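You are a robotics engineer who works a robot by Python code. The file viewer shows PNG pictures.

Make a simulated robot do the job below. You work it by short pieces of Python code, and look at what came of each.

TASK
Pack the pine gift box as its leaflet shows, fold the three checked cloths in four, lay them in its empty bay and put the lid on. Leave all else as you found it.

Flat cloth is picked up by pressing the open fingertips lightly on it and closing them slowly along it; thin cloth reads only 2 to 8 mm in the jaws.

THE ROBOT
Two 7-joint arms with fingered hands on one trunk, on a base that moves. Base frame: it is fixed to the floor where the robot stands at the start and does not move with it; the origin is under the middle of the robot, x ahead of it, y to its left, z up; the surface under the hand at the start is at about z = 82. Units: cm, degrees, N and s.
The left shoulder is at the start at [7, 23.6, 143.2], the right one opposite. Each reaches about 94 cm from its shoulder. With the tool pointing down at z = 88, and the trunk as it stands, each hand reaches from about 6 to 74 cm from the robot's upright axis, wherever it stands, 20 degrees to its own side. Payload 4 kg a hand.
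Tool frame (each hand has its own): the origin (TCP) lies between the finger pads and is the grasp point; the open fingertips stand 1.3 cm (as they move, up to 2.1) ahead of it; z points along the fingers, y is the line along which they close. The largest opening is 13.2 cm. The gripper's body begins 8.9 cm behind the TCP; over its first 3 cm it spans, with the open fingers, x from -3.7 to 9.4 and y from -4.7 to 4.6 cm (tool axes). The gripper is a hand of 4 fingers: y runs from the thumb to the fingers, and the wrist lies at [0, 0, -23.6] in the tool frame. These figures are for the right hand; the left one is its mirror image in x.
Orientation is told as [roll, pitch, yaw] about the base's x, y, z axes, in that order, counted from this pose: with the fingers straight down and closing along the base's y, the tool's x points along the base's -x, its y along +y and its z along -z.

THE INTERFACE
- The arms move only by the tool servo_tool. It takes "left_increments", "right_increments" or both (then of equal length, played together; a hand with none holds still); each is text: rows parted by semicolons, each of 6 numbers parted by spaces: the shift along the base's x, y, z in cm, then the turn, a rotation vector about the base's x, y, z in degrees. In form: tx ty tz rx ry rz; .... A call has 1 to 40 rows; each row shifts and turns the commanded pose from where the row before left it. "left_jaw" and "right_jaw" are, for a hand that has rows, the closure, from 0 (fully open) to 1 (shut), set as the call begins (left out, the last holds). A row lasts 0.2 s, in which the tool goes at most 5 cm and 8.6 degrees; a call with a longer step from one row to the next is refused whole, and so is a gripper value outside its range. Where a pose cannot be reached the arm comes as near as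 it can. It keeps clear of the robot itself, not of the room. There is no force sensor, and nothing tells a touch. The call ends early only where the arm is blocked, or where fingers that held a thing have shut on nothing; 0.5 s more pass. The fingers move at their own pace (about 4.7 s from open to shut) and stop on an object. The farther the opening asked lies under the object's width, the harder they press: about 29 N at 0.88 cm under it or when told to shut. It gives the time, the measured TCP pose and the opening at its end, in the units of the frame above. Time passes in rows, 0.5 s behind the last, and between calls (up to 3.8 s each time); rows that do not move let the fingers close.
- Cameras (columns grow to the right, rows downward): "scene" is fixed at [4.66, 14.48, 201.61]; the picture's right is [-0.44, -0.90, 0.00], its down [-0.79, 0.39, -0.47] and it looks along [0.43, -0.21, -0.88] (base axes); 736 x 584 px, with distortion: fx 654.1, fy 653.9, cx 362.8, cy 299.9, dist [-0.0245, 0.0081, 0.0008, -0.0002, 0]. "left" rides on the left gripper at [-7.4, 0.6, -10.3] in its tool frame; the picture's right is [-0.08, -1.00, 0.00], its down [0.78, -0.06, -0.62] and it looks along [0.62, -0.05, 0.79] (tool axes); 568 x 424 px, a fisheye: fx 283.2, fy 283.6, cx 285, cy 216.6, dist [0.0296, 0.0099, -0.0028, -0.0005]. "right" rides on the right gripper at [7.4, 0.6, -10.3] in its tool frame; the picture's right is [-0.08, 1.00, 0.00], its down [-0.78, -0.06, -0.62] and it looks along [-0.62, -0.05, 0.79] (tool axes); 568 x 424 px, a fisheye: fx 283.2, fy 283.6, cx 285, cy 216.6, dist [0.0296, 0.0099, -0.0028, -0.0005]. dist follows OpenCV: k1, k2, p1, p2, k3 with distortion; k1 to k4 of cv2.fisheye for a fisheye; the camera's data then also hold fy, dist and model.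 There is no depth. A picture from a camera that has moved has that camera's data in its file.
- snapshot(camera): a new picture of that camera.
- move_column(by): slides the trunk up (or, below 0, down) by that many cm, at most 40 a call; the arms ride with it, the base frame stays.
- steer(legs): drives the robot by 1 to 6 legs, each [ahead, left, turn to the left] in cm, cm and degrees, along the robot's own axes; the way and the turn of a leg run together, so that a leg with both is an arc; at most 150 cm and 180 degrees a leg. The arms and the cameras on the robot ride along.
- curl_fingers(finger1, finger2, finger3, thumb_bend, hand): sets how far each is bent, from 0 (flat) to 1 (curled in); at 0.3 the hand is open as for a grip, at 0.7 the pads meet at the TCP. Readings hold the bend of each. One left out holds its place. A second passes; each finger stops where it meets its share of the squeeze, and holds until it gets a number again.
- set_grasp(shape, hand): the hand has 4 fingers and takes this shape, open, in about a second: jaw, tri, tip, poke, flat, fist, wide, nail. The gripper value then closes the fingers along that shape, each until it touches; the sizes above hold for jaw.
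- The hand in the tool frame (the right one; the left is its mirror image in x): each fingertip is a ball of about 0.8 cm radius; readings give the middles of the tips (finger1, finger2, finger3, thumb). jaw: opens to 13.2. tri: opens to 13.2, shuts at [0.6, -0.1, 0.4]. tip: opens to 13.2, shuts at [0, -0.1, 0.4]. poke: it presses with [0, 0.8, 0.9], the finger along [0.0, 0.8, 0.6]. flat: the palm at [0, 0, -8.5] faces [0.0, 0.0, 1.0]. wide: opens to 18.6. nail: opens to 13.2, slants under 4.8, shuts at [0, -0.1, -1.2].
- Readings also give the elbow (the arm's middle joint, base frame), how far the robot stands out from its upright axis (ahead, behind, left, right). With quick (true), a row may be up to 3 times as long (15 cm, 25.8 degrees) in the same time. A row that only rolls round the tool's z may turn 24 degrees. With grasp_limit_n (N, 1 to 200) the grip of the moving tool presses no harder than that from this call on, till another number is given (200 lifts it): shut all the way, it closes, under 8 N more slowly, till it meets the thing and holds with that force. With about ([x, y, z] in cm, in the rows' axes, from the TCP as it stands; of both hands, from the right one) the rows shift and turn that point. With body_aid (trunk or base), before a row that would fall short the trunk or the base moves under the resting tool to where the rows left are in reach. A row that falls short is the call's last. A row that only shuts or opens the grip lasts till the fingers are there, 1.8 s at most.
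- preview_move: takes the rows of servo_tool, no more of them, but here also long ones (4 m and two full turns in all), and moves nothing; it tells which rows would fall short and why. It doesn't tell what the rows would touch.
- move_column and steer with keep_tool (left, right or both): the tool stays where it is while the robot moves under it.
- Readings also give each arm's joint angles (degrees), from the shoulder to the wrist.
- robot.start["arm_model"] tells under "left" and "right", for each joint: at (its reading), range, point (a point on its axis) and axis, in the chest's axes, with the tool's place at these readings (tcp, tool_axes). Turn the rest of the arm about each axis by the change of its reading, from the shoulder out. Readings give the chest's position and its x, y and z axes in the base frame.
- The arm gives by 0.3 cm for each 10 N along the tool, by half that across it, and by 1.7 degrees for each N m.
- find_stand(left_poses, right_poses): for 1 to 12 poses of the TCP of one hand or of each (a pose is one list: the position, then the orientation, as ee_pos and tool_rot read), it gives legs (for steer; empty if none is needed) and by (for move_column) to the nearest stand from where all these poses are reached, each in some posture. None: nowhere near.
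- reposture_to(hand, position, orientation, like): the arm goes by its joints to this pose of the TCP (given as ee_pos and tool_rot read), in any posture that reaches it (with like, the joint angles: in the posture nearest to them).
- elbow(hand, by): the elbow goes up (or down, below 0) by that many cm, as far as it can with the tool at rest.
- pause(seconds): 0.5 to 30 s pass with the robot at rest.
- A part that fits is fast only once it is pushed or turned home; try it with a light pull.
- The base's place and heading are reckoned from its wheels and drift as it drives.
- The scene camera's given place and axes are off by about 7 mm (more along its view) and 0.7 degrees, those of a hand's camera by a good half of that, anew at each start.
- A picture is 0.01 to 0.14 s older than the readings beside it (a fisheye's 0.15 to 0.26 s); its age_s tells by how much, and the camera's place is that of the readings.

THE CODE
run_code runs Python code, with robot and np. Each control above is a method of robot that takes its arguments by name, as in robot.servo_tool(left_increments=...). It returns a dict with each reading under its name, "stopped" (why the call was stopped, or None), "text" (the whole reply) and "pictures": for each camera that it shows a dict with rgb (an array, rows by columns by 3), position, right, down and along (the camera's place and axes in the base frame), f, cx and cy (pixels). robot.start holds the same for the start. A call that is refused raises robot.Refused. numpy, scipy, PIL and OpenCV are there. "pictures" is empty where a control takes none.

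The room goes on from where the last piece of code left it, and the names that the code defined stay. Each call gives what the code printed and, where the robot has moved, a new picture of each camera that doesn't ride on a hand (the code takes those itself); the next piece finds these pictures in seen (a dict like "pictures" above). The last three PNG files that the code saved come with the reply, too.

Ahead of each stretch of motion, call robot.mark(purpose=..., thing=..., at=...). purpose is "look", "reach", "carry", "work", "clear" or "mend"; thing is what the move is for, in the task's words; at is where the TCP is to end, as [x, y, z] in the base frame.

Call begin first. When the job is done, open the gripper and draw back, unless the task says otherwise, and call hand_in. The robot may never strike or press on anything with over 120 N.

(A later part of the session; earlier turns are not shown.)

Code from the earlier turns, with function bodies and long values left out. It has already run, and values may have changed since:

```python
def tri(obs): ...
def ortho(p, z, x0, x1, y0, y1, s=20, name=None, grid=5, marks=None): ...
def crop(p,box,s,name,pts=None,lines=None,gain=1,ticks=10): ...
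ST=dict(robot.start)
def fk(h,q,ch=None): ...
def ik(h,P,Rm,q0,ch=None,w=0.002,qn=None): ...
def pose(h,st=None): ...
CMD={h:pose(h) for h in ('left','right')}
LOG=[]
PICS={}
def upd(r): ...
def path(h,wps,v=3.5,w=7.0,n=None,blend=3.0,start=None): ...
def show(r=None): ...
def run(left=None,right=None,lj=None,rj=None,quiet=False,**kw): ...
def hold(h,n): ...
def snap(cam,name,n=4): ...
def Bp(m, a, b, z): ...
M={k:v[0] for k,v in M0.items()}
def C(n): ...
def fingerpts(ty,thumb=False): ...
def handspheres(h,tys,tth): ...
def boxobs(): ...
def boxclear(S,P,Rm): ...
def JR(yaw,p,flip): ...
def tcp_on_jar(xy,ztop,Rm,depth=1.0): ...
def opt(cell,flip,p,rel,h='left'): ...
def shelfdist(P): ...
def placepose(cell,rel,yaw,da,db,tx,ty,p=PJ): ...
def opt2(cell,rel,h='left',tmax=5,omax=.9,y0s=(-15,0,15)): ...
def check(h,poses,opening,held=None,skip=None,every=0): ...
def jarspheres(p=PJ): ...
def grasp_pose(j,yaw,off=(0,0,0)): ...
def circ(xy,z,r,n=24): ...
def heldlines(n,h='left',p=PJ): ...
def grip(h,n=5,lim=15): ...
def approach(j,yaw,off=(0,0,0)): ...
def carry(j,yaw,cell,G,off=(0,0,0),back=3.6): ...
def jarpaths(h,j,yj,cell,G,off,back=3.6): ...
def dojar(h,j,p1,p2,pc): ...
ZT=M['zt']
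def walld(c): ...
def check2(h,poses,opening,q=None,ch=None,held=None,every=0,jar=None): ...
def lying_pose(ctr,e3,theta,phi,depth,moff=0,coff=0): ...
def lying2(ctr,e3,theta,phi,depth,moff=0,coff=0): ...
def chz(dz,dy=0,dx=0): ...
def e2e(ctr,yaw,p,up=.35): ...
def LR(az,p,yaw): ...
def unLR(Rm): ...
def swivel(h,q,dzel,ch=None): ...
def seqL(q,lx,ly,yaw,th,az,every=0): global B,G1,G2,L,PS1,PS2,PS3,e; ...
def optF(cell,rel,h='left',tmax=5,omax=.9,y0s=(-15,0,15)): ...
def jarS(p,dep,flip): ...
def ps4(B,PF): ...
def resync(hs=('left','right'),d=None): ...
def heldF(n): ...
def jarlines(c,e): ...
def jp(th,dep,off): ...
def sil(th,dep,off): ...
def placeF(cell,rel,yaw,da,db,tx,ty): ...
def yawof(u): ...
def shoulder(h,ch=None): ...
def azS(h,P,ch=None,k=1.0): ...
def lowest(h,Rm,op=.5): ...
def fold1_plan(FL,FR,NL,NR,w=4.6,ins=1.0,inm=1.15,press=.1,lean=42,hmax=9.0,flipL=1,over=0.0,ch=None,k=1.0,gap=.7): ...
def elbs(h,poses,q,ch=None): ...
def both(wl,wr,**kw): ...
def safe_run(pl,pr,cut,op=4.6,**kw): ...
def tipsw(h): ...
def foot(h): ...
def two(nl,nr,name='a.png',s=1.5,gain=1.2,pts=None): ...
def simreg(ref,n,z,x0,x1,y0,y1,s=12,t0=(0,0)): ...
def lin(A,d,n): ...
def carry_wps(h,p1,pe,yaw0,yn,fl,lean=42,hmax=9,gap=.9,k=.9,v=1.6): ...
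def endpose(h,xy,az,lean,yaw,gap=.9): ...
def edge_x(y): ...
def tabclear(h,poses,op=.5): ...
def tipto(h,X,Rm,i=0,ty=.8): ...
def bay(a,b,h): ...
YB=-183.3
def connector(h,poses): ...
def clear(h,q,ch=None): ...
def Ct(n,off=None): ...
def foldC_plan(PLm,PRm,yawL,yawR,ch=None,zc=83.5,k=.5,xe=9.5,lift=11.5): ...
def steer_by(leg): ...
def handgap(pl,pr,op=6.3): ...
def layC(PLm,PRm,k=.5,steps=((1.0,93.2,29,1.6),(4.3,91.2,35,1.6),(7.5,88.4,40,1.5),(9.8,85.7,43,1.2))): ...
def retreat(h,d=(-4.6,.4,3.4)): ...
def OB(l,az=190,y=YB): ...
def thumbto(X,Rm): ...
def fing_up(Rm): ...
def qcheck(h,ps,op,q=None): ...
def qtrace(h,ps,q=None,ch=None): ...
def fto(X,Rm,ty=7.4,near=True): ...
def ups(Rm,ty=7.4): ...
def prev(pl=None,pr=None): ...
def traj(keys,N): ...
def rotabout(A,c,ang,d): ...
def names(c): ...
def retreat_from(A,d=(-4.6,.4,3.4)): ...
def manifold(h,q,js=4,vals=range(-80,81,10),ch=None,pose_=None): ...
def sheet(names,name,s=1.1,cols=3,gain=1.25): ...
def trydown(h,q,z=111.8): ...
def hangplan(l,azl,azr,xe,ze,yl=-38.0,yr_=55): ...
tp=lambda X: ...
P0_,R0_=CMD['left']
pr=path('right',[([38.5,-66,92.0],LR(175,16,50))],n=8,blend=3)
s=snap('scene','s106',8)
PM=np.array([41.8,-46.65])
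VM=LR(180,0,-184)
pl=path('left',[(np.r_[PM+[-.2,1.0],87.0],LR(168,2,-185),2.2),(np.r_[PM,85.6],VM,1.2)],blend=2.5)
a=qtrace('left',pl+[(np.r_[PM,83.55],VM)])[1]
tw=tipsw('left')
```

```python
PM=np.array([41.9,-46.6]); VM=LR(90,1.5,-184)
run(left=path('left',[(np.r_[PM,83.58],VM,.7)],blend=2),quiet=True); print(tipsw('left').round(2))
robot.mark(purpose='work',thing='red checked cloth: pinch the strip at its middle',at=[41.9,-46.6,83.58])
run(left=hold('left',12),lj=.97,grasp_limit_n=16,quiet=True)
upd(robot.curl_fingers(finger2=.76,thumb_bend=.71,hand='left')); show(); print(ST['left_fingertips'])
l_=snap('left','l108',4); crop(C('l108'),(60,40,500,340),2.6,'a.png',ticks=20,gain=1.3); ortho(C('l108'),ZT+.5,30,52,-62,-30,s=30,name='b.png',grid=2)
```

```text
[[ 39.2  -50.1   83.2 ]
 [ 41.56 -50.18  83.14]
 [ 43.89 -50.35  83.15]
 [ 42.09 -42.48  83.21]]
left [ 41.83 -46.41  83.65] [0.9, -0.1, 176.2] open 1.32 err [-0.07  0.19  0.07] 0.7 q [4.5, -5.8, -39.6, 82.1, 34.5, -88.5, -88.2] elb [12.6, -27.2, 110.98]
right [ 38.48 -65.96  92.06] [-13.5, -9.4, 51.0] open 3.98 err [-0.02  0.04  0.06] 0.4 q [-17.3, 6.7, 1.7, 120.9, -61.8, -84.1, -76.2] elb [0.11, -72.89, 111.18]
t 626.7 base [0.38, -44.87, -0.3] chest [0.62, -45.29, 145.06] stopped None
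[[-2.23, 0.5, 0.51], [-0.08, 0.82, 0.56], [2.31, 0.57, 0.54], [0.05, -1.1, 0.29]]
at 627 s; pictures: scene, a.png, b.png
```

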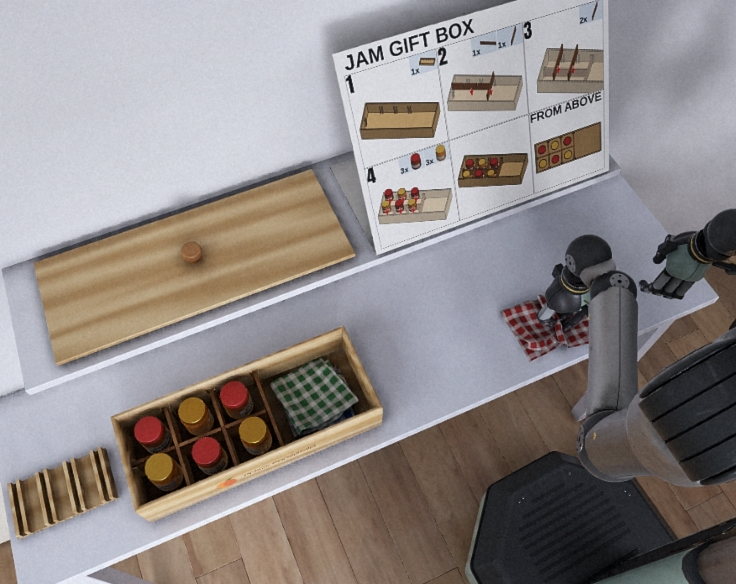

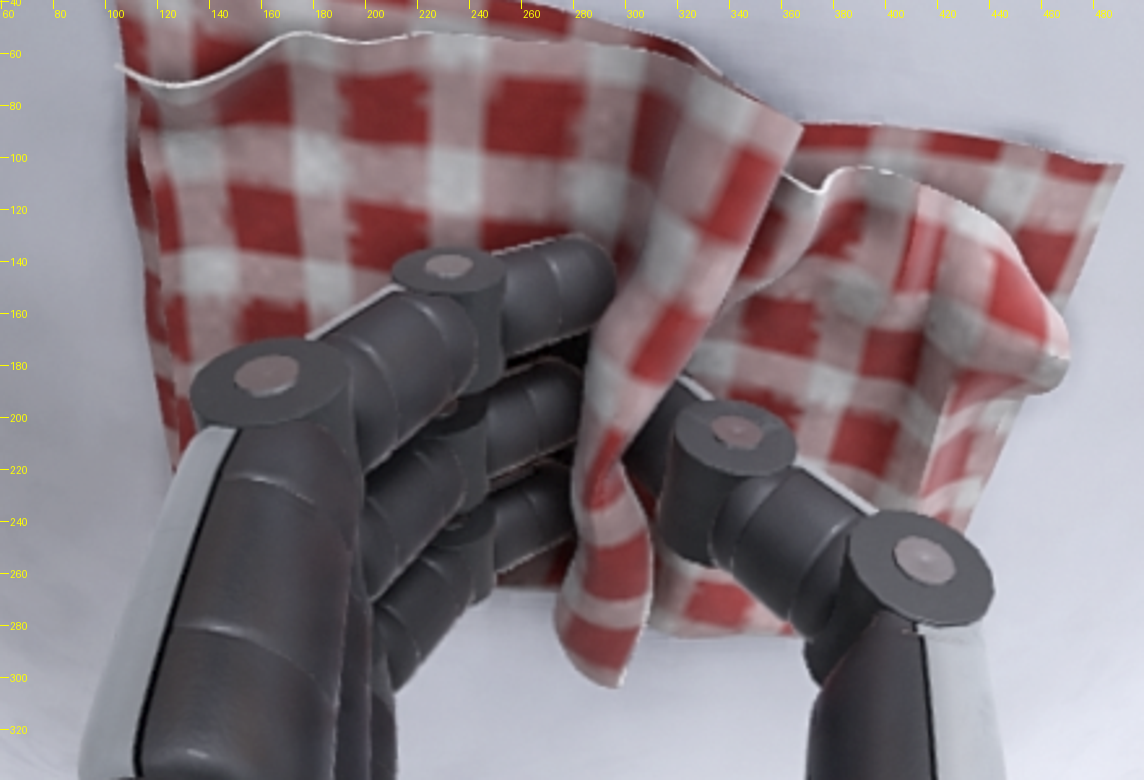

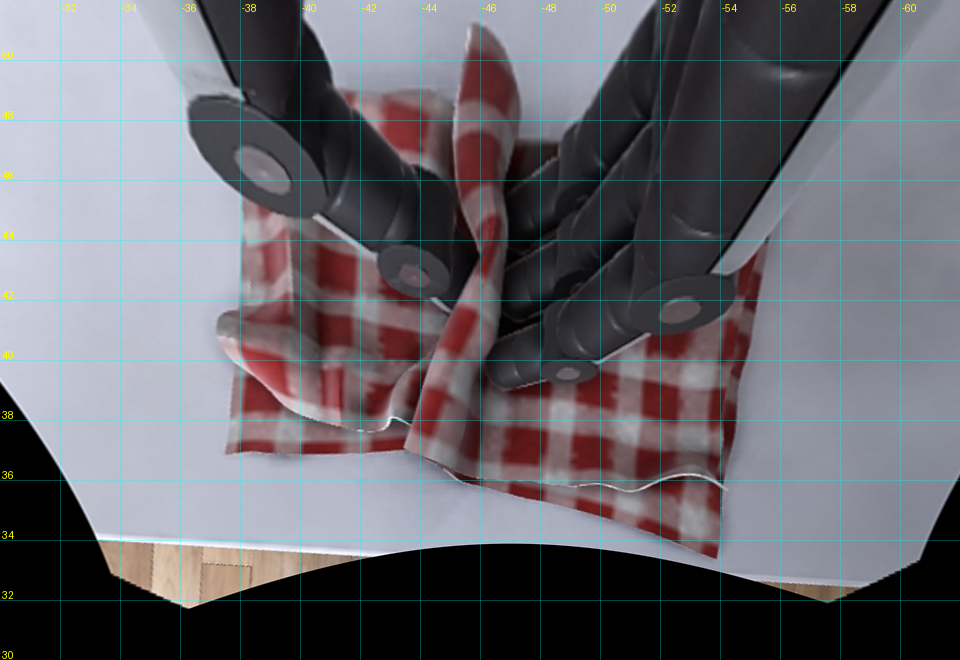

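```python
print(YB,M,bay(-1.6,-17,20),bay(.2,-19.7,14))
wl=[([41.9,-46.4,86.5],LR(150,4,-184),1.0),([42.0,-45.3,91],LR(170,10,-184),1.7),([42.3,-42.5,96.5],LR(178,18,-184),2.0),([43.5,-30,101],LR(185,20,-184),2.6),([45,-15,103.5],OB(17,192),2.6),(bay(-1.6,-17,20.5),OB(14,190),2.2)]
pl=path('left',wl,blend=3); print(len(pl),qtrace('left',pl)[1],qcheck('left',pl,1.0)[1]); print(prev(pl=pl))
```

```text
-183.3 {'zt': np.float64(82.26409401115083), 'bx': np.float64(49.482313915227145), 'by': np.float64(16.862971130359206), 'byaw': np.float64(-3.31235339801882), 'BL': np.float64(44.93794120500898), 'BW': np.float64(17.96513542727809), 'BH': np.float64(8.800088746239364), 'wt': np.float64(0.7621400156540129), 'rx': np.float64(53.32202973593084), 'ry': np.float64(44.83583606226595), 'ryaw': np.float64(-3.272664777877913), 'dz': np.float64(0.6397540842946841), 'DH': np.float64(5.449189052550332), 'DL': np.float64(16.108345676203662), 'LL': np.float64(24.685587410847553), 'pitch': np.float64(8.706342610994469), 'dt': np.float64(0.5717031227537731), 'y1': np.float64(15.022629034177045), 'y2': np.float64(10.042461029609555), 'y3': np.float64(5.010410643819215), 'x1': np.float64(-0.025072888119846384), 'x2': np.float64(-0.022964289704137997), 'x3': np.float64(0.0008692434455955792), 't1': np.float64(0.5078508269946633), 't2': np.float64(0.7915459476521916), 't3': np.float64(0.26022529261426897), 't4': np.float64(0.0121609269049955), 'g1': np.float64(13.4225797963358), 'gp': np.float64(8.560731596080561), 'gd': np.float64(0.7620303414833635), 'gh': np.float64(6.242296276485201), 'gw': np.float64(1.5676248015001493), 'ft': np.float64(0.7696402928787643)} [ 46.9   -0.02 103.03] [48.54 -2.82 97.03]
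30 {'q2min': -6, 'lim': 3, 'shelf': 2.2, 'ik': np.float64(0.0), 'end': [3, 19, 11, 110, 56, -112, -155]} {'shelf': (2.2, 28), 'box': (10.6, 25), 'wall': (24.0, 28), 'table': (0.2, 0), 'jars': (17.8, 29), 'ik': (0.0, 29), 'q6': (112, 29), 'lim': (2.8, 28)}
every row is in reach
at 627 s; pictures: scene
```

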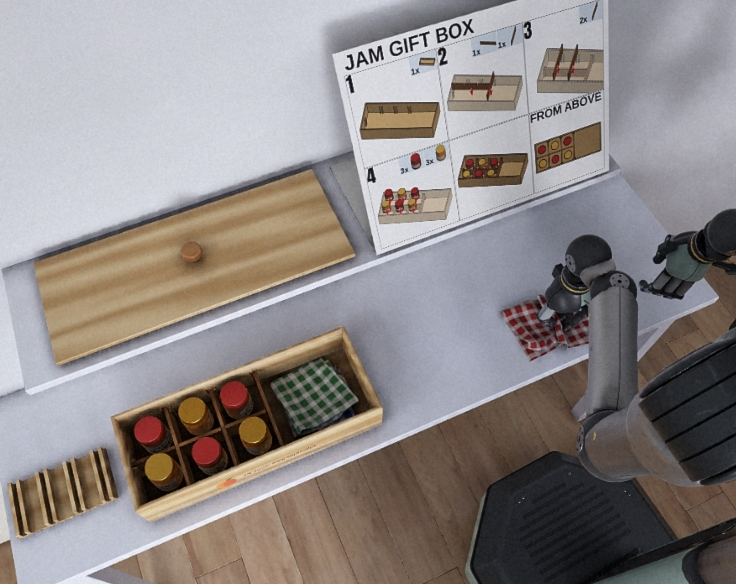

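```python
for a_,h_,l_e,az_ in ((-1.6,20,14,190),(-2.0,19.6,18,185),(-1.6,19.6,20,180),(-1.2,19.6,22,175),(-1.6,19.6,20,165)):
    w=wl[:4]+[([44.6,-15,102.8],OB(l_e+2,az_),2.6),(bay(a_,-17.5,h_),OB(l_e,az_),2.2)]
    p=path('left',w,blend=3); q,d=qtrace('left',p); print((a_,h_,l_e,az_),d,clear('left',q))
```

```text
(-1.6, 20, 14, 190) {'q2min': -6, 'lim': 4, 'shelf': 2.3, 'ik': np.float64(0.0), 'end': [3, 18, 11, 110, 56, -111, -155]} (np.float64(2.3), 'block')
(-2.0, 19.6, 18, 185) {'q2min': -6, 'lim': 7, 'shelf': 3.6, 'ik': np.float64(0.0), 'end': [2, 13, 16, 112, 58, -108, -162]} (np.float64(3.6), 'block')
(-1.6, 19.6, 20, 180) {'q2min': -6, 'lim': 6, 'shelf': 3.6, 'ik': np.float64(0.0), 'end': [3, 10, 19, 112, 58, -107, -166]} (np.float64(3.6), 'block')
(-1.2, 19.6, 22, 175) {'q2min': -6, 'lim': 2, 'shelf': 3.6, 'ik': np.float64(0.0), 'end': [5, 7, 22, 111, 58, -107, -170]} (np.float64(3.6), 'block')
(-1.6, 19.6, 20, 165) {'q2min': -6, 'lim': 3, 'shelf': 3.5, 'ik': np.float64(0.0), 'end': [6, 10, 22, 109, 58, -112, -169]} (np.float64(3.5), 'block')
at 627 s; pictures: none, as the robot has not moved
```

```python
import re
for t in LOG:
    m=re.search(r'left_ee_pos: \[(.*?)\]',t)
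    if not m: continue
    p=np.array(eval('['+m.group(1)+']')); c=float(re.search(r'clock: ([\d.]+)',t).group(1))
    if c>330 and p[1]>-18 and p[0]>42:
        print(c,p,re.search(r'left_tool_rot: (\[.*?\])',t).group(1),re.search(r'left_joint angles: (\[.*?\])',t).group(1),re.search(r'left_elbow: (\[.*?\])',t).group(1),re.search(r'heading: (\[.*?\])',t).group(1))
```

```text
333.2 [45.89  6.48 87.7 ] [-1.6, 3.6, 164.3] [11.9, 7.2, 39.3, 80.3, 0.4, -90.6, -146.1] [16.6, -16.98, 112.12] [0.23, -46.85, 0.5]
335.0 [51.04  6.53 84.69] [1.2, -0.3, 160.2] [22.7, 13.7, 31.6, 57.5, 4.7, -84.9, -148.9] [22.4, -13.39, 115.4] [0.23, -46.86, 0.5]
337.6 [50.35  4.47 84.71] [0.9, -0.2, 160.3] [19.5, 11.2, 30.7, 63.6, 5.2, -86.7, -147.6] [20.9, -15.01, 114.2] [0.23, -46.85, 0.5]
338.7 [50.36  4.43 84.67] [0.8, -0.2, 160.3] [19.3, 11.2, 30.6, 63.6, 5.3, -86.5, -147.6] [20.81, -15.0, 114.1] [0.23, -46.86, 0.5]
340.8 [47.94  2.66 94.7 ] [-6.8, 14.3, 179.6] [6.0, 1.5, 32.4, 100.1, 13.0, -90.2, -135.3] [13.41, -20.81, 110.88] [0.23, -46.86, 0.5]
346.2 [ 43.94 -16.9   84.99] [0.2, 3.8, 176.4] [-5.1, -2.2, 9.4, 98.1, 10.3, -89.0, -113.7] [7.11, -24.11, 110.11] [0.23, -46.86, 0.5]
369.6 [ 46.87  -0.38 102.3 ] [-3.0, 12.6, 176.7] [5.0, 10.1, 21.4, 109.8, 34.1, -108.2, -146.4] [12.99, -16.11, 111.51] [0.23, -46.86, 0.5]
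374.6 [48.95  6.79 85.74] [-3.4, 6.1, 176.7] [16.6, 6.5, 35.6, 72.5, 23.2, -82.1, -152.7] [19.3, -17.59, 112.91] [0.23, -46.86, 0.5]
378.7 [46.67  4.12 98.29] [-2.7, 11.2, 176.7] [9.1, 6.1, 32.4, 100.6, 23.7, -101.8, -149.0] [15.11, -17.9, 111.52] [0.23, -46.86, 0.5]
383.4 [46.67  4.14 98.27] [-2.9, 11.5, 176.8] [8.9, 5.9, 32.6, 100.9, 23.6, -101.4, -148.9] [15.1, -18.09, 111.5] [0.23, -46.86, 0.5]
482.3 [ 45.57  -7.94 103.03] [-4.8, 15.8, 176.1] [-3.7, 5.0, 12.8, 122.9, 21.4, -104.7, -125.0] [7.79, -17.81, 110.4] [0.2, -44.43, 0.2]
485.0 [48.58  6.86 96.03] [-8.0, 7.5, 176.2] [8.9, 10.1, 26.0, 94.2, 19.4, -96.4, -139.4] [15.13, -14.0, 112.0] [0.2, -44.43, 0.2]
487.8 [48.58 -2.45 93.9 ] [4.1, 10.2, 177.2] [9.6, -1.5, 30.4, 97.6, 18.3, -99.3, -141.5] [15.49, -20.8, 111.19] [0.2, -44.43, 0.2]
490.8 [49.13  7.48 86.77] [-9.1, 6.6, 176.3] [11.3, 7.0, 28.2, 78.6, 21.1, -80.7, -143.4] [16.49, -15.81, 112.0] [0.2, -44.43, 0.2]
492.0 [49.01  7.88 86.25] [-9.9, 6.8, 176.3] [11.1, 6.9, 28.5, 78.0, 20.8, -79.2, -143.4] [16.32, -15.8, 112.0] [0.2, -44.43, 0.2]
495.2 [48.23  4.05 93.4 ] [-5.0, 8.8, 176.3] [8.2, 5.3, 27.7, 94.0, 20.8, -93.7, -142.3] [14.7, -16.79, 111.41] [0.2, -44.43, 0.2]
497.1 [ 45.05 -10.11  95.05] [-4.9, 12.8, -178.3] [-7.3, 6.1, 4.8, 113.9, 28.7, -94.6, -119.6] [5.71, -17.6, 110.4] [0.2, -44.43, 0.2]
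499.5 [ 44.58 -16.1   84.61] [-4.4, 10.0, -172.3] [-7.3, 1.6, -3.0, 98.6, 31.8, -80.8, -110.7] [5.68, -20.7, 110.21] [0.2, -44.43, 0.2]
at 627 s; pictures: none, as the robot has not moved
```

```python
w=wl[:4]+[([44.8,-15,102.8],OB(19,190),2.6),([45.7,-8,102.7],OB(17,190),2.2)]
pl=path('left',w,blend=3); print(len(pl),qtrace('left',pl)[1])
robot.mark(purpose='carry',thing='red checked cloth, folded in four, to the bay',at=[float(v) for v in bay(.2,-9.5,5)])
run(left=pl); print(ST['left_fingertips'])
l_=snap('left','l109',1); s=snap('scene','s109',1); r=snap('right','r109',1)
crop(C('l109'),(0,0,568,424),2,'a.png',ticks=50,gain=1.2); crop(s,(250,250,520,450),4,'b.png',ticks=20,gain=1.2); crop(C('r109'),(300,200,568,424),4,'c.png',ticks=20,gain=1.2)
```

```text
26 {'q2min': -6, 'lim': 8, 'shelf': 3.6, 'ik': np.float64(0.0), 'end': [-3, 18, 0, 120, 57, -107, -143]}
left [ 45.62  -7.7  102.52] [-4.4, 16.7, 176.4] open 1.32 err [-0.08  0.3  -0.18] 0.6 q [-3.8, 20.7, -2.6, 120.9, 61.0, -107.2, -143.3] elb [8.39, -9.5, 112.39]
right [ 38.48 -65.86  92.09] [-13.5, -9.3, 51.0] open 3.98 err [-0.02  0.14  0.09] 0.4 q [-17.3, 6.8, 1.7, 120.9, -61.8, -84.1, -76.1] elb [0.1, -72.9, 111.3]
t 632.3 base [0.38, -44.87, -0.3] chest [0.67, -45.1, 145.08] stopped None
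[[-2.3, 0.7, 0.49], [0.01, 0.7, 0.55], [2.25, 0.77, 0.49], [0.07, -1.19, 0.33]]
at 633 s; pictures: scene, a.png, b.png, c.png
```

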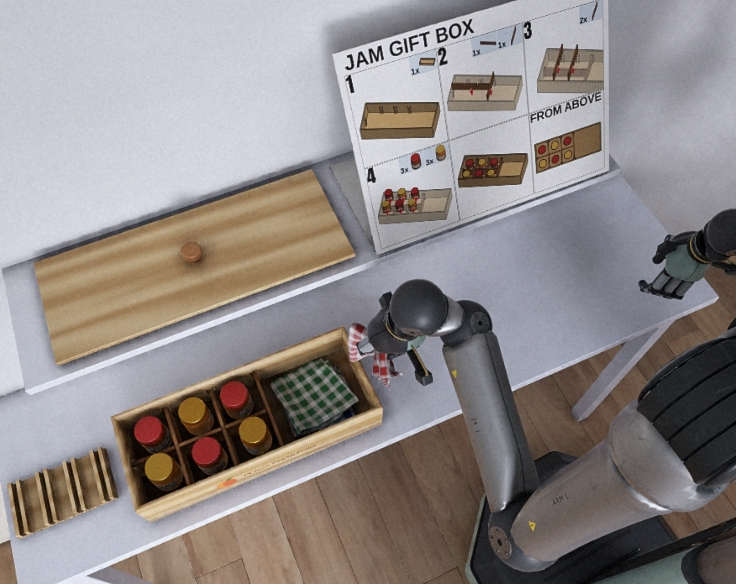

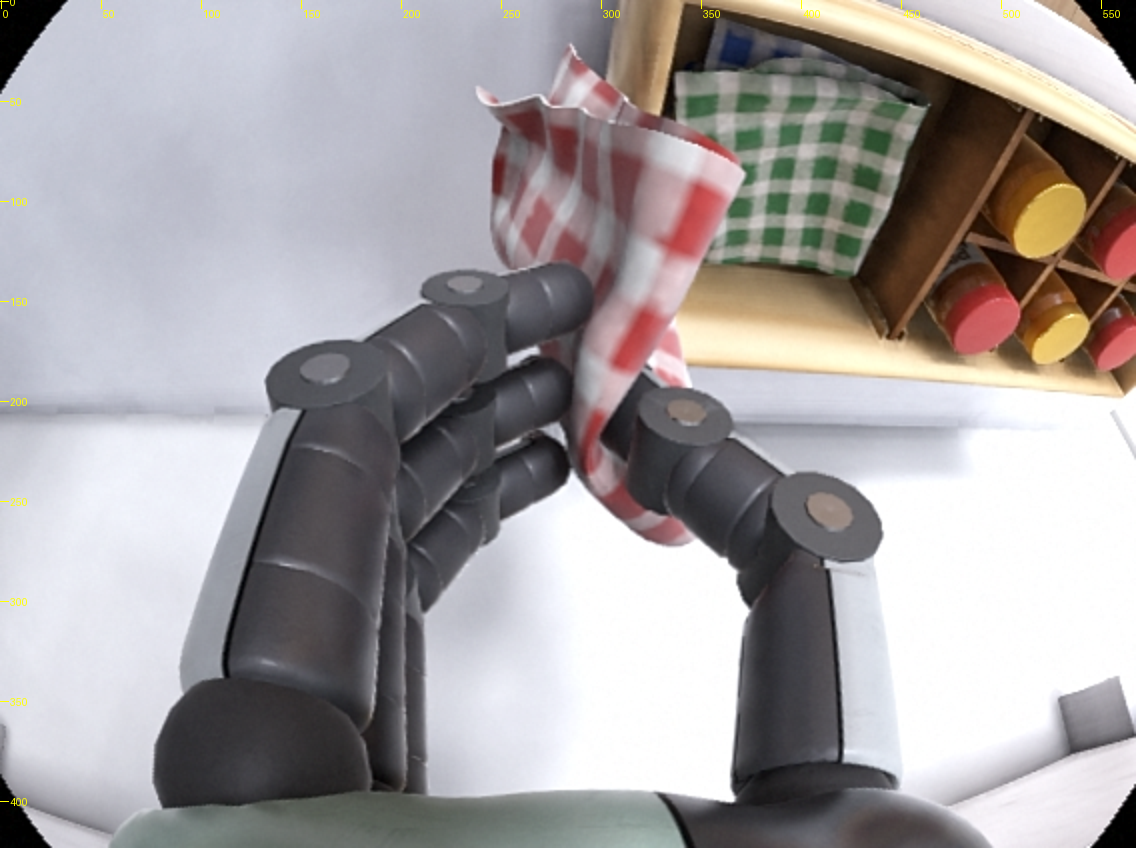

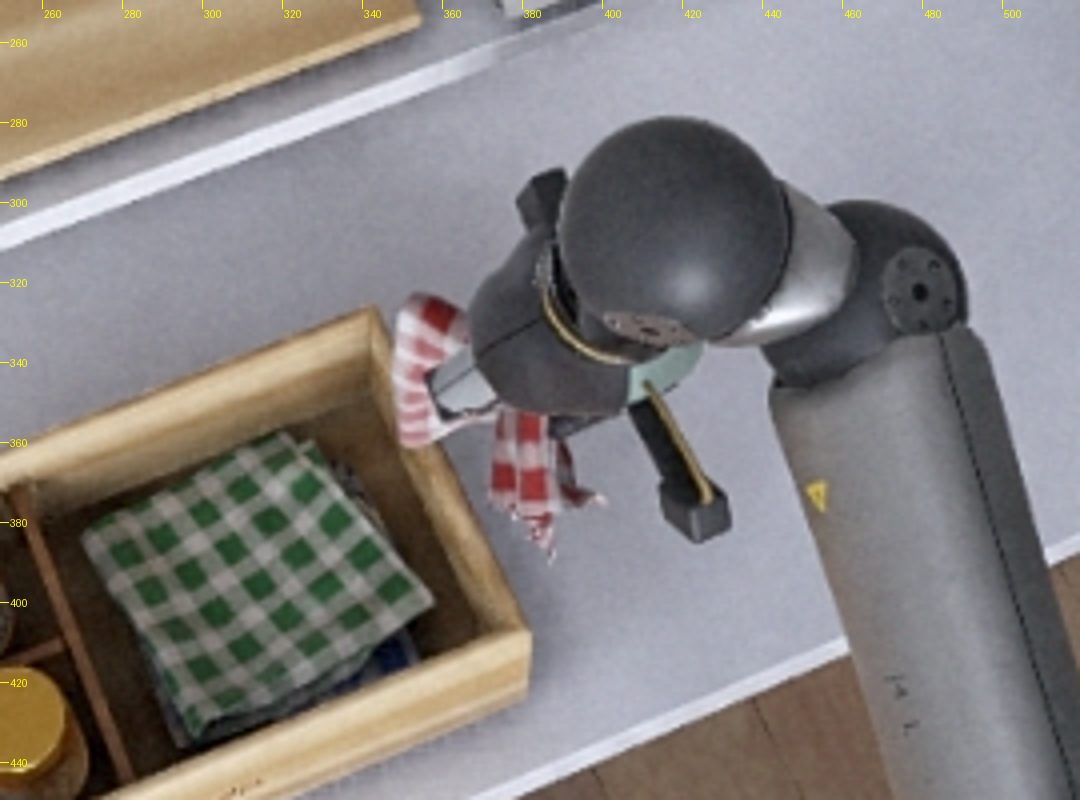

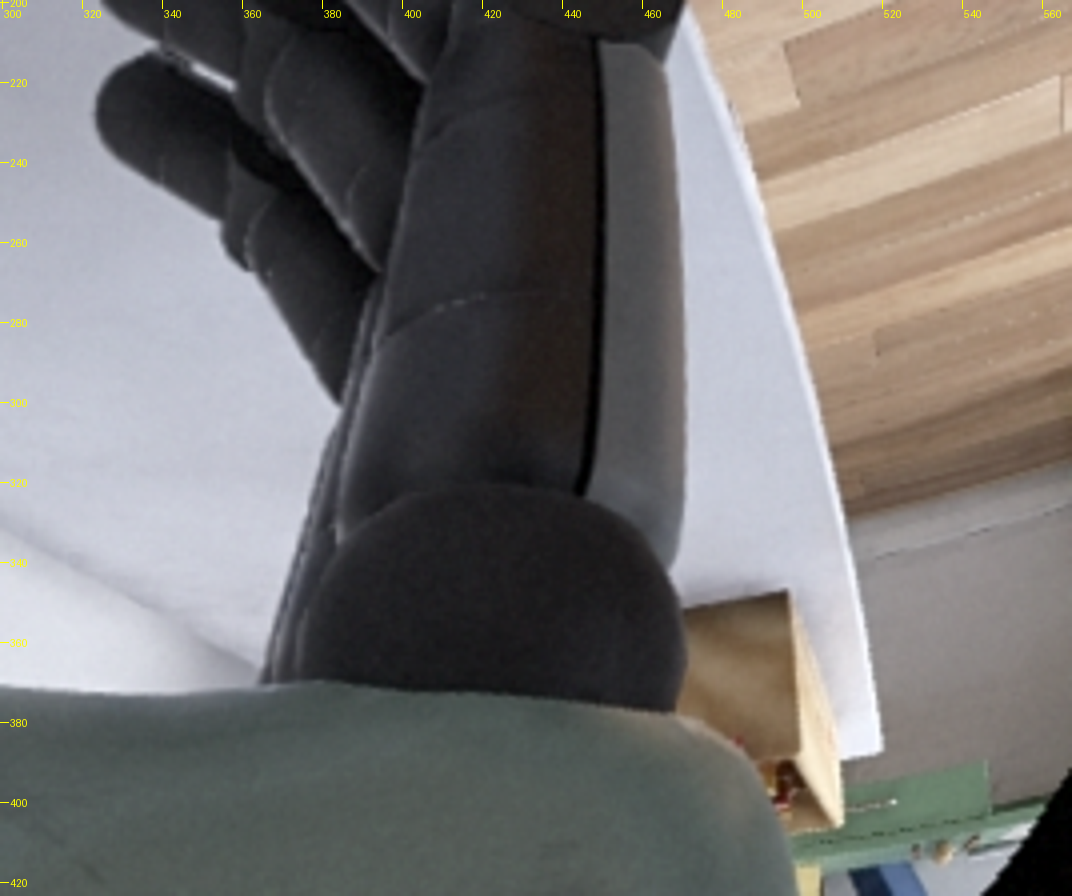

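```python
for k,p in PICS.items():
    if p.get('cam')=='left' and 'tool' in p and p['tool'][0][1]>-12 and p['tool'][0][0]>43 and p['tool'][0][2]>85 and list(PICS).index(k)>len(PICS)-200: print(k,p['tool'][0].round(1),end='; ')
print()
l_=snap('left','l109',3)
rim=[Bp(M,a,b,M['BH']) for a,b in ((-8.98,-22.47),(8.98,-22.47),(8.98,22.47),(-8.98,22.47))]; rim2=[Bp(M,a,b,M['BH']) for a,b in ((-8.22,-21.7),(8.22,-21.7),(8.22,21.7),(-8.22,21.7))]
crop(C('l109'),(230,0,568,290),3.3,'a.png',ticks=20,gain=1.1,lines=[(r_[i],r_[(i+1)%4]) for r_ in (rim,rim2) for i in range(4)])
def laypath(dh=1.2,a=.2):
    return [(bay(-1.6,-18.5,18.5),OB(17,185),2.0),(bay(a,-19.7,13+dh),OB(13,165),1.6),(bay(a,-19.7,10.9+dh),OB(11,155),1.0),(bay(a,-15.8,9.5+dh),OB(11,175),1.3),(bay(a,-12.8,7.6+dh),OB(11,200),1.3),(bay(a,-10.6,5.2+dh),OB(11,220),1.2),(bay(a,-9.5,3.9+dh),OB(11,230),1.0)]
pl=path('left',laypath(),blend=2); print(len(pl),qtrace('left',pl)[1],qcheck('left',pl,1.0)[1])
```

```text
l_fj [67.7 15.9 90.8]; l_fj2 [70.6 15.8 85.2]; l_fj3 [67.3  5.1 85.3]; l_fj4 [66.7  9.3 88.3]; l_fj5 [67.6  7.3 85.1]; l_fj6 [67.2  7.3 87.3]; l_fj7 [54.6 16.8 98.7]; l_fj8 [53.8 17.3 89.8]; l_fj9 [53.7 16.9 89.9]; l53 [ 46.9  -0.4 102.3]; l54 [49.   6.8 85.7]; l55 [46.7  4.1 98.3]; l56 [46.7  4.1 98.3]; l78 [48.6  6.9 96. ]; l79 [49.1  7.5 86.8]; l80 [48.2  4.  93.4]; l109 [ 45.6  -7.7 102.5]; 
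21 {'q2min': 4, 'lim': 0, 'shelf': 2.5, 'ik': np.float64(0.0), 'end': [17, 5, 29, 77, 48, -80, -171]} {'shelf': (2.5, 5), 'box': (2.3, 20), 'wall': (22.1, 18), 'table': (4.1, 20), 'jars': (3.6, 20), 'ik': (0.0, 20), 'q6': (108, 2), 'lim': (0.0, 12)}
at 633 s; pictures: a.png
```

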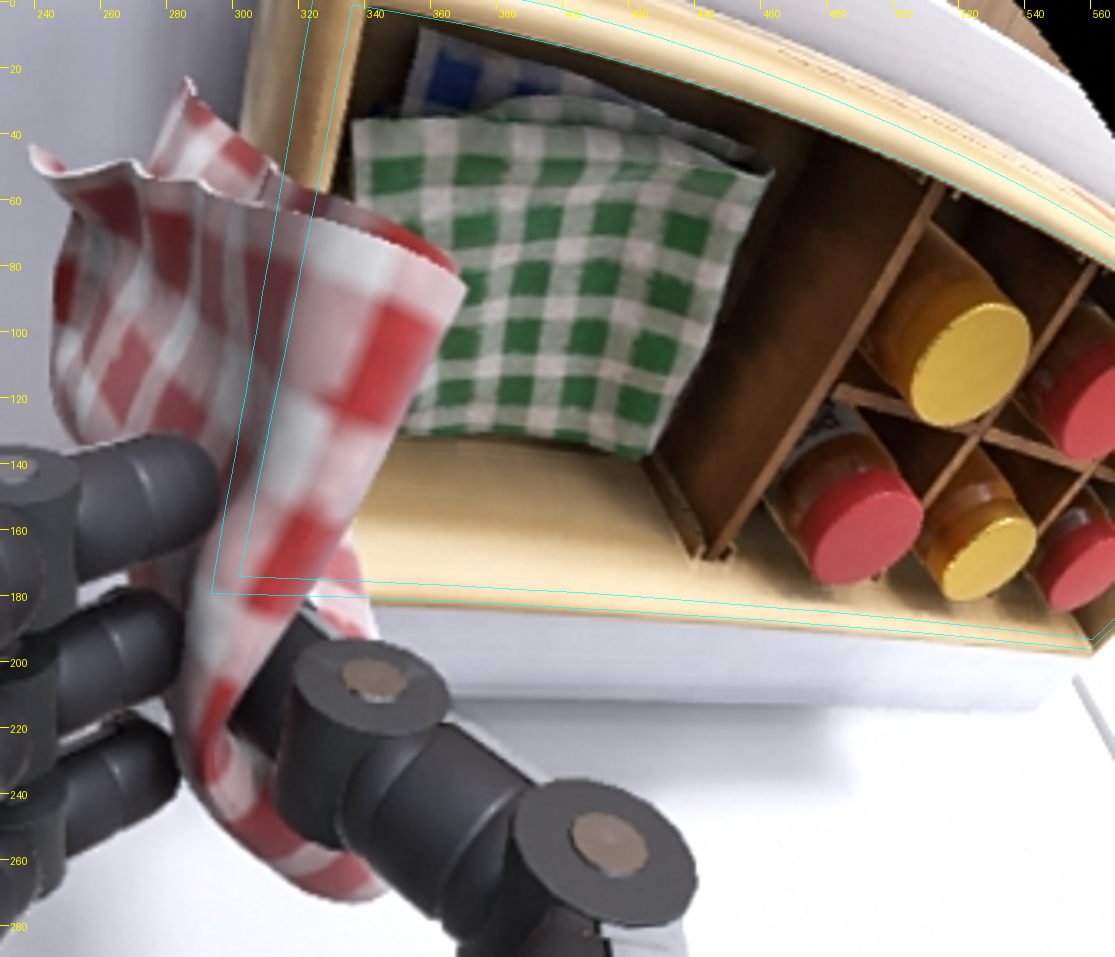

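```python
crop(C('l53'),(150,0,450,300),3,'a.png',ticks=20,gain=1.1); crop(C('l109'),(150,0,450,300),3,'b.png',ticks=20,gain=1.1); crop(C('l79'),(0,0,568,424),1.8,'c.png',ticks=50,gain=1.3)
q0,_=ik('left',*CMD['left'],np.array([-3.7,5.0,12.8,122.9,21.4,-104.7,-125.0])); print(q0.round(0),fk('left',q0)[2][2].round(1))
print(qtrace('left',pl,q0)[1],qcheck('left',pl,1.0,q0)[1])
```

```text
[  -4.    3.   15.  122.   22. -104. -128.] [  6.7 -21.2 134.7]
{'q2min': -1, 'lim': 11, 'shelf': 2.5, 'ik': np.float64(0.0), 'end': [11, 8, 28, 81, 21, -83, -143]} {'shelf': (2.5, 5), 'box': (2.3, 20), 'wall': (22.1, 18), 'table': (4.1, 20), 'jars': (3.6, 20), 'ik': (0.0, 20), 'q6': (104, 0), 'lim': (11.4, 0)}
at 633 s; pictures: a.png, b.png, c.png
```

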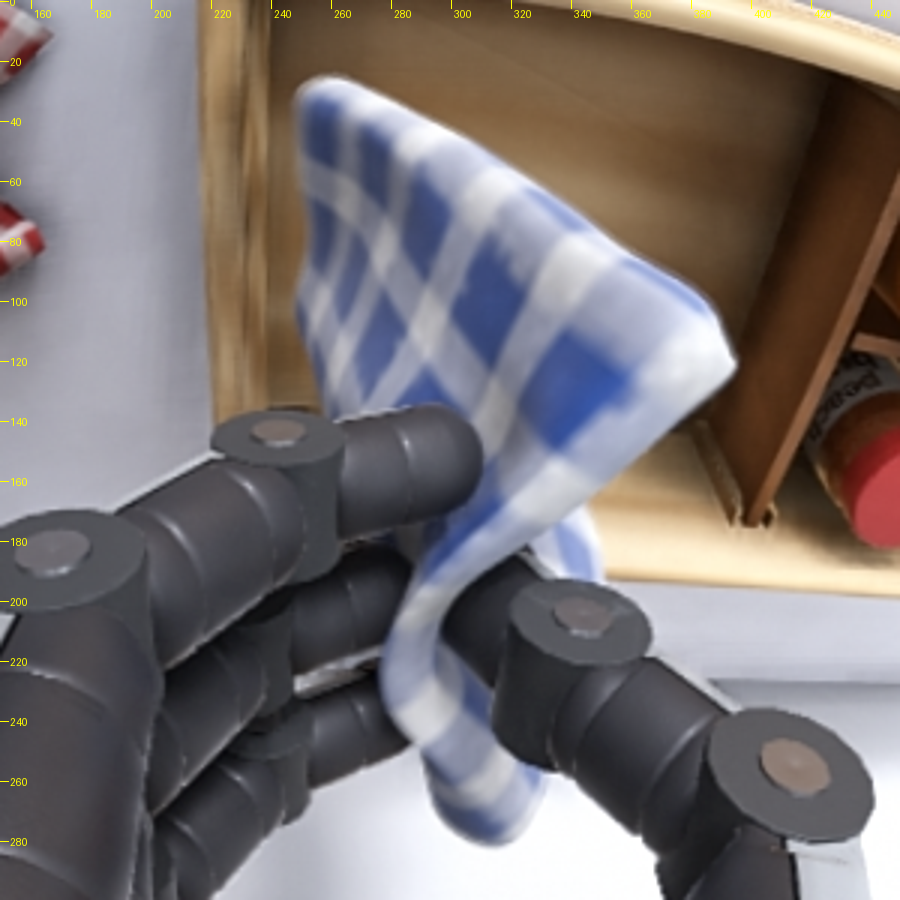

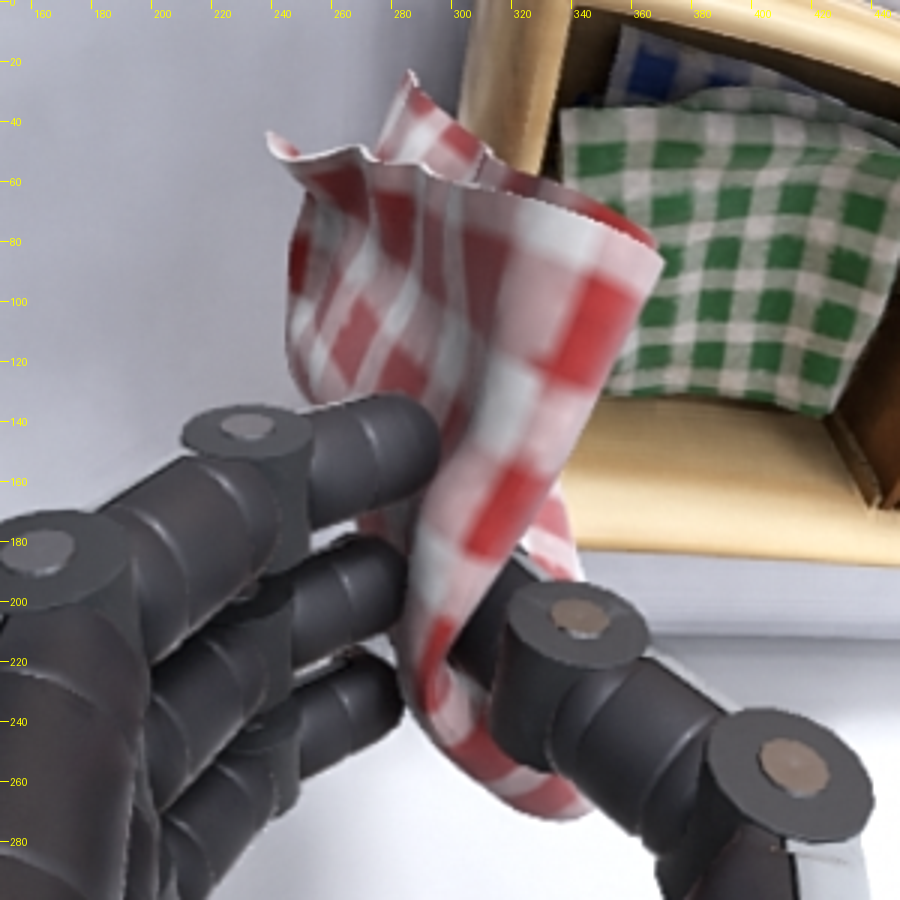

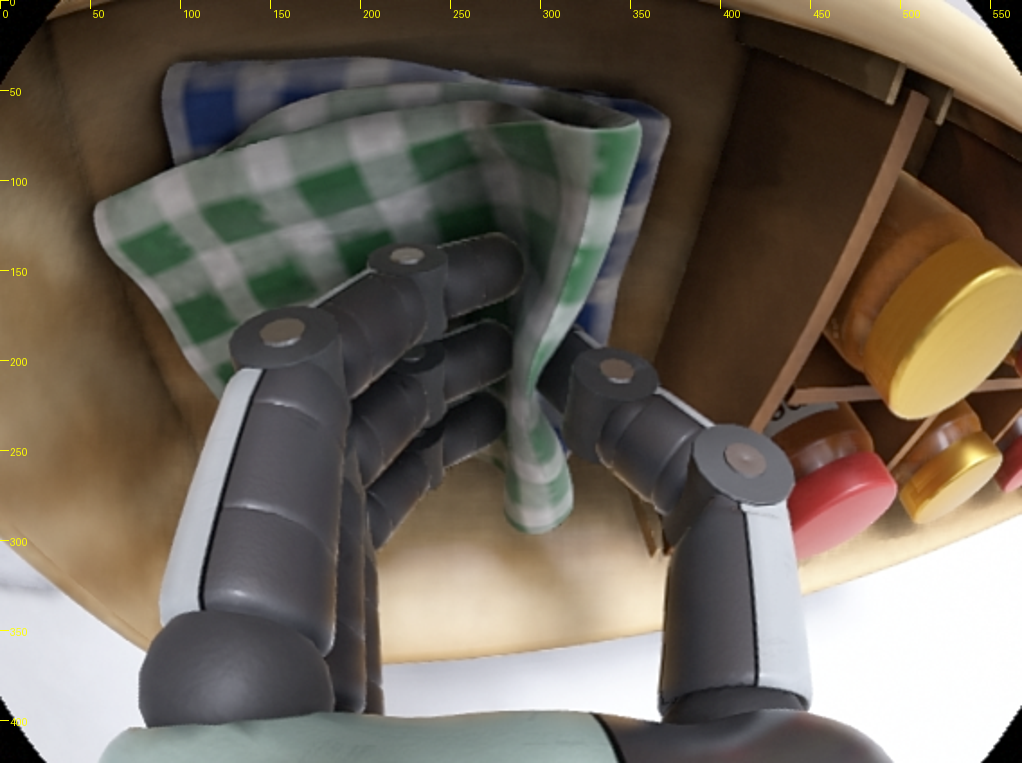

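```python
robot.mark(purpose='carry',thing='red checked cloth, folded in four, to the bay',at=[float(v) for v in bay(.2,-9.3,5)])
r=upd(robot.elbow(hand='left',by=-1.9)); print(r['text'][:300]); show()
def laypath(dh=1.2,a=.2):
    return [(bay(-1.8,-18.0,18.6),OB(18,188),2.0),(bay(a-.3,-19.0,13.4+dh),OB(14,168),1.6),(bay(a,-19.2,10.9+dh),OB(11,158),1.0)],[(bay(a,-15.7,9.5+dh),OB(11,175),1.3),(bay(a,-12.7,7.6+dh),OB(11,200),1.3),(bay(a,-10.4,5.2+dh),OB(11,220),1.2),(bay(a,-9.3,3.9+dh),OB(11,230),1.0)]
A_,B_=laypath(); pl=path('left',A_+B_,blend=2); print(len(pl),qtrace('left',pl)[1],qcheck('left',pl,1.0)[1])
```

```text
clock: 634.0
left_ee_pos: [45.6, -7.72, 102.55]
left_tool_rot: [-4.3, 16.5, 176.3]
left_opening: 1.32
left_shape: fingers
left_bend: [0.71, 0.7, 0.71, 0.69]
left_fingertips: [[-2.3, 0.7, 0.49], [0.01, 0.7, 0.55], [2.25, 0.77, 0.49], [0.07, -1.19, 0.33]]
left_joint angles: [-4.8, 11.6, 6.4, 122.2, 41
left [ 45.6   -7.72 102.55] [-4.3, 16.5, 176.3] open 1.32 err [-0.1   0.28 -0.15] 0.4 q [-4.8, 11.6, 6.4, 122.2, 41.5, -104.9, -135.7] elb [7.7, -14.3, 111.01]
right [ 38.47 -65.88  92.09] [-13.5, -9.4, 51.0] open 3.98 err [-0.03  0.12  0.09] 0.4 q [-17.3, 6.6, 1.8, 120.9, -61.9, -84.2, -76.3] elb [0.1, -72.8, 111.21]
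t 634.0 base [0.38, -44.87, -0.3] chest [0.66, -45.14, 145.05] stopped None
21 {'q2min': 3, 'lim': 10, 'shelf': 2.7, 'ik': np.float64(0.0), 'end': [14, 6, 28, 78, 36, -82, -158]} {'shelf': (2.7, 6), 'box': (2.1, 20), 'wall': (22.1, 18), 'table': (4.1, 20), 'jars': (3.5, 20), 'ik': (0.0, 20), 'q6': (105, 1), 'lim': (10.0, 0)}
at 634 s; pictures: scene
```

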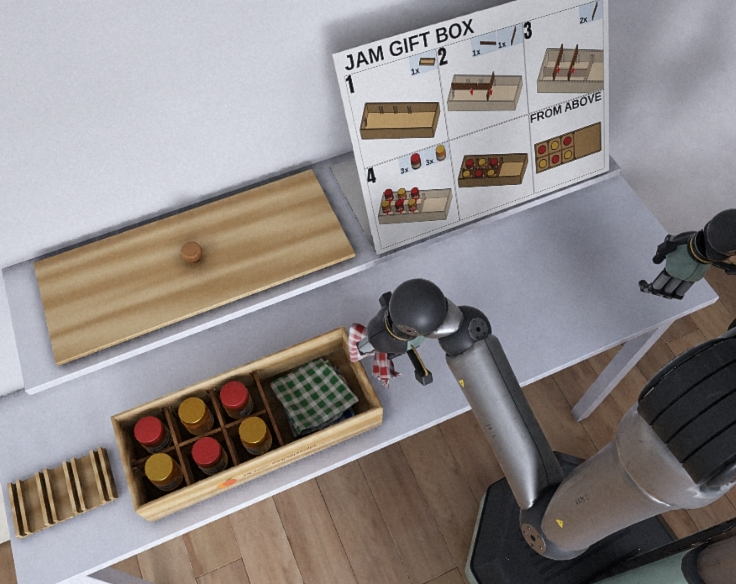

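```python
l_=snap('left','l110',3); s=snap('scene','s110',3)
crop(C('l110'),(200,0,400,200),4,'a.png',ticks=10,gain=1.1); crop(s,(335,310,425,400),10,'b.png',ticks=10,gain=1.2)
q=np.array(ST['left_joint angles'],float)
for i,(P_,R_) in enumerate(pl[:12]):
    q,e=ik('left',P_,R_,q); print(i,P_.round(1),clear('left',q),end=' | ')
```

```text
0 [ 45.8  -7.5 102.6] (np.float64(3.6), 'block') | 1 [ 46.   -6.  102.4] (np.float64(3.6), 'block') | 2 [ 46.2  -4.1 102.1] (np.float64(3.6), 'block') | 3 [ 46.5  -2.2 101.8] (np.float64(3.7), 'block') | 4 [ 46.9  -1.4 100.9] (np.float64(3.8), 'block') | 5 [47.5 -1.6 99.6] (np.float64(3.0), 'block') | 6 [48.  -1.9 98.2] (np.float64(2.7), 'block') | 7 [48.3 -2.1 97. ] (np.float64(3.2), 'block') | 8 [48.5 -2.2 96. ] (np.float64(4.0), 'block') | 9 [48.6 -1.9 95.2] (np.float64(4.1), 'fl') | 10 [48.7 -1.  94.6] (np.float64(4.3), 'fl') | 11 [48.7  0.2 94.1] (np.float64(4.4), 'j6') |
at 634 s; pictures: a.png, b.png
```

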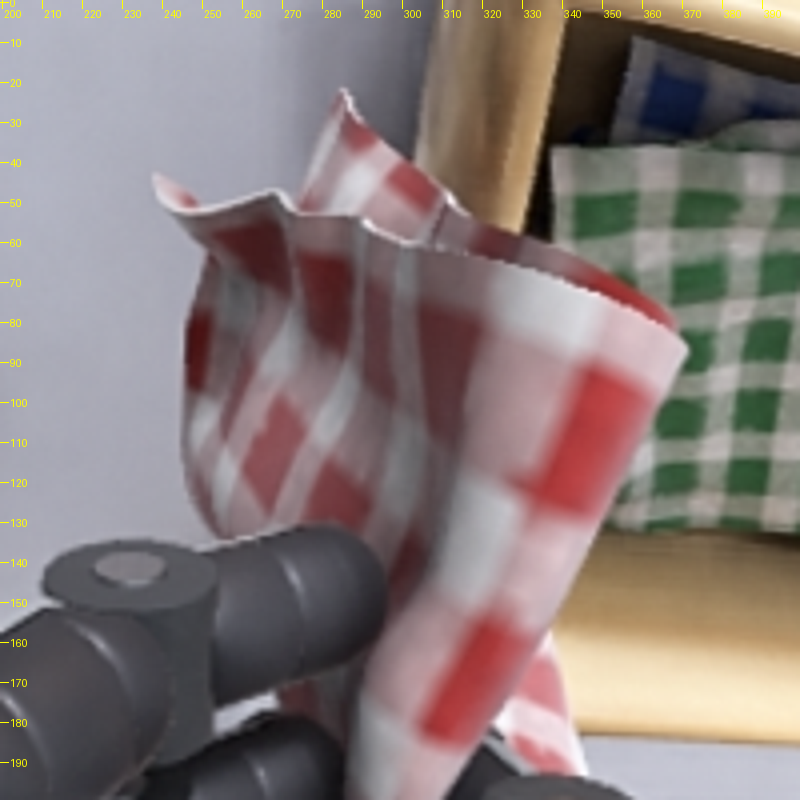

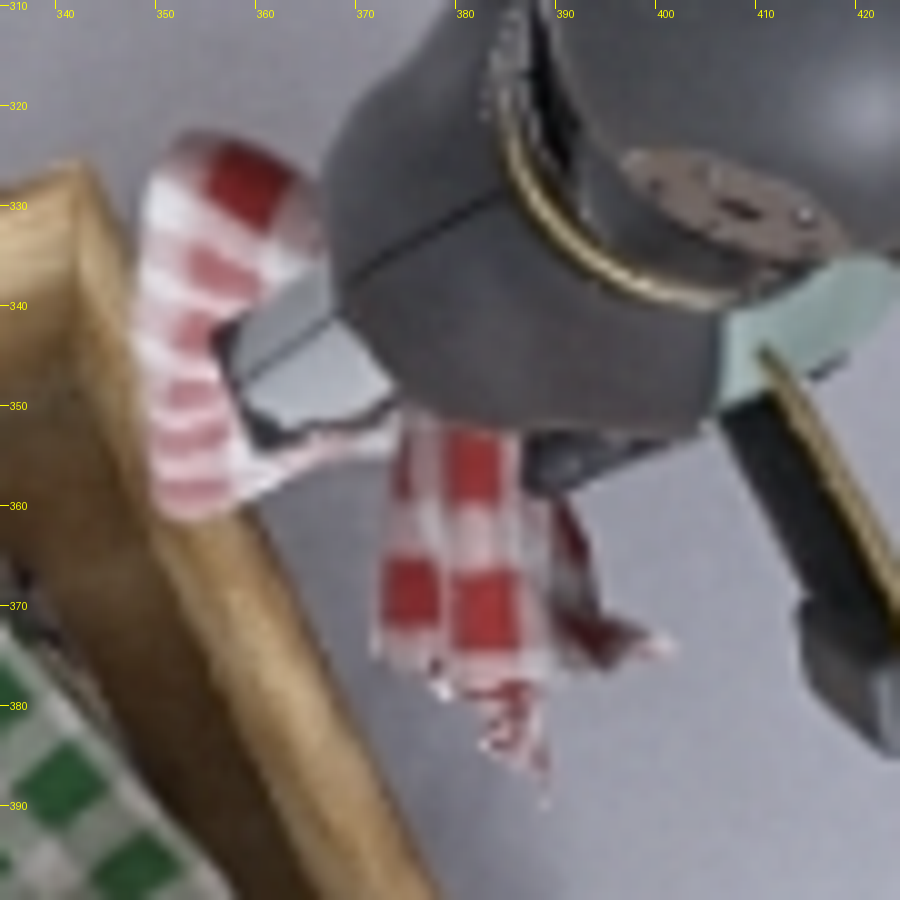

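```python
for n,a,b in (('inner',(285,22),(389,389)),('A',(238,43),(401.5,374)),('ridge near',(371,86),(372,374))):
    X,e=tri([(C('l110'),*a),(C('s110'),*b)]); print(n,X.round(1),e,(X-pose('left')[0]).round(1))
print(bay(-8.22,-20,8),bay(8.22,-20,8),bay(0,-21.7,8))
```

```text
inner [41.3 -7.6 92.2] [0.01, 0.01] [ -4.3   0.2 -10.4]
A [ 41.7 -10.2  95.1] [0.1, 0.1] [-3.9 -2.5 -7.5]
ridge near [ 41.8  -4.5 100.1] [0.46, 0.46] [-3.8  3.2 -2.4]
[40.12 -2.63 91.03] [56.53 -3.58 91.03] [48.23 -4.8  91.03]
at 634 s; pictures: none, as the robot has not moved
```

```python
dh,a=1.2,.1
W=[(bay(-1.8,-17.6,18.8),OB(18,188),2.0),(bay(a-.4,-18.5,13.4+dh),OB(14.5,170),1.6),(bay(a,-18.8,11.0+dh),OB(11.5,162),1.0),(bay(a,-15.5,9.5+dh),OB(11,177),1.3),(bay(a,-12.6,7.6+dh),OB(11,200),1.3),(bay(a,-10.4,5.3+dh),OB(11,220),1.2),(bay(a,-9.3,4.0+dh),OB(11,230),1.0)]
pl=path('left',W,blend=2); d=qtrace('left',pl)[1]; print(len(pl),d,qcheck('left',pl,1.0)[1]); print(prev(pl=pl))
assert d['lim']>7
run(left=pl)
l_=snap('left','l111',3); s=snap('scene','s111',3)
crop(C('l111'),(0,0,568,424),2,'a.png',ticks=50,gain=1.4); crop(s,(250,310,400,450),6.5,'b.png',ticks=10,gain=1.3)
```

```text
21 {'q2min': 3, 'lim': 10, 'shelf': 2.9, 'ik': np.float64(0.0), 'end': [14, 6, 28, 79, 36, -82, -159]} {'shelf': (2.9, 6), 'box': (2.1, 20), 'wall': (22.2, 18), 'table': (4.2, 20), 'jars': (3.5, 20), 'ik': (0.0, 20), 'q6': (105, 1), 'lim': (10.0, 0)}
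every row is in reach
left [49.01  7.82 88.06] [-9.2, 6.8, 176.7] open 1.32 err [-0.03  0.25 -0.17] 0.7 q [11.1, 6.9, 28.2, 81.0, 27.1, -82.5, -148.8] elb [16.81, -16.01, 111.9]
right [ 38.48 -65.85  92.09] [-13.5, -9.3, 51.0] open 3.98 err [-0.02  0.15  0.09] 0.4 q [-17.4, 6.5, 1.9, 121.0, -61.9, -84.2, -76.3] elb [0.1, -72.8, 111.21]
t 639.3 base [0.38, -44.87, -0.3] chest [0.71, -45.08, 145.03] stopped None
at 639 s; pictures: scene, a.png, b.png
```

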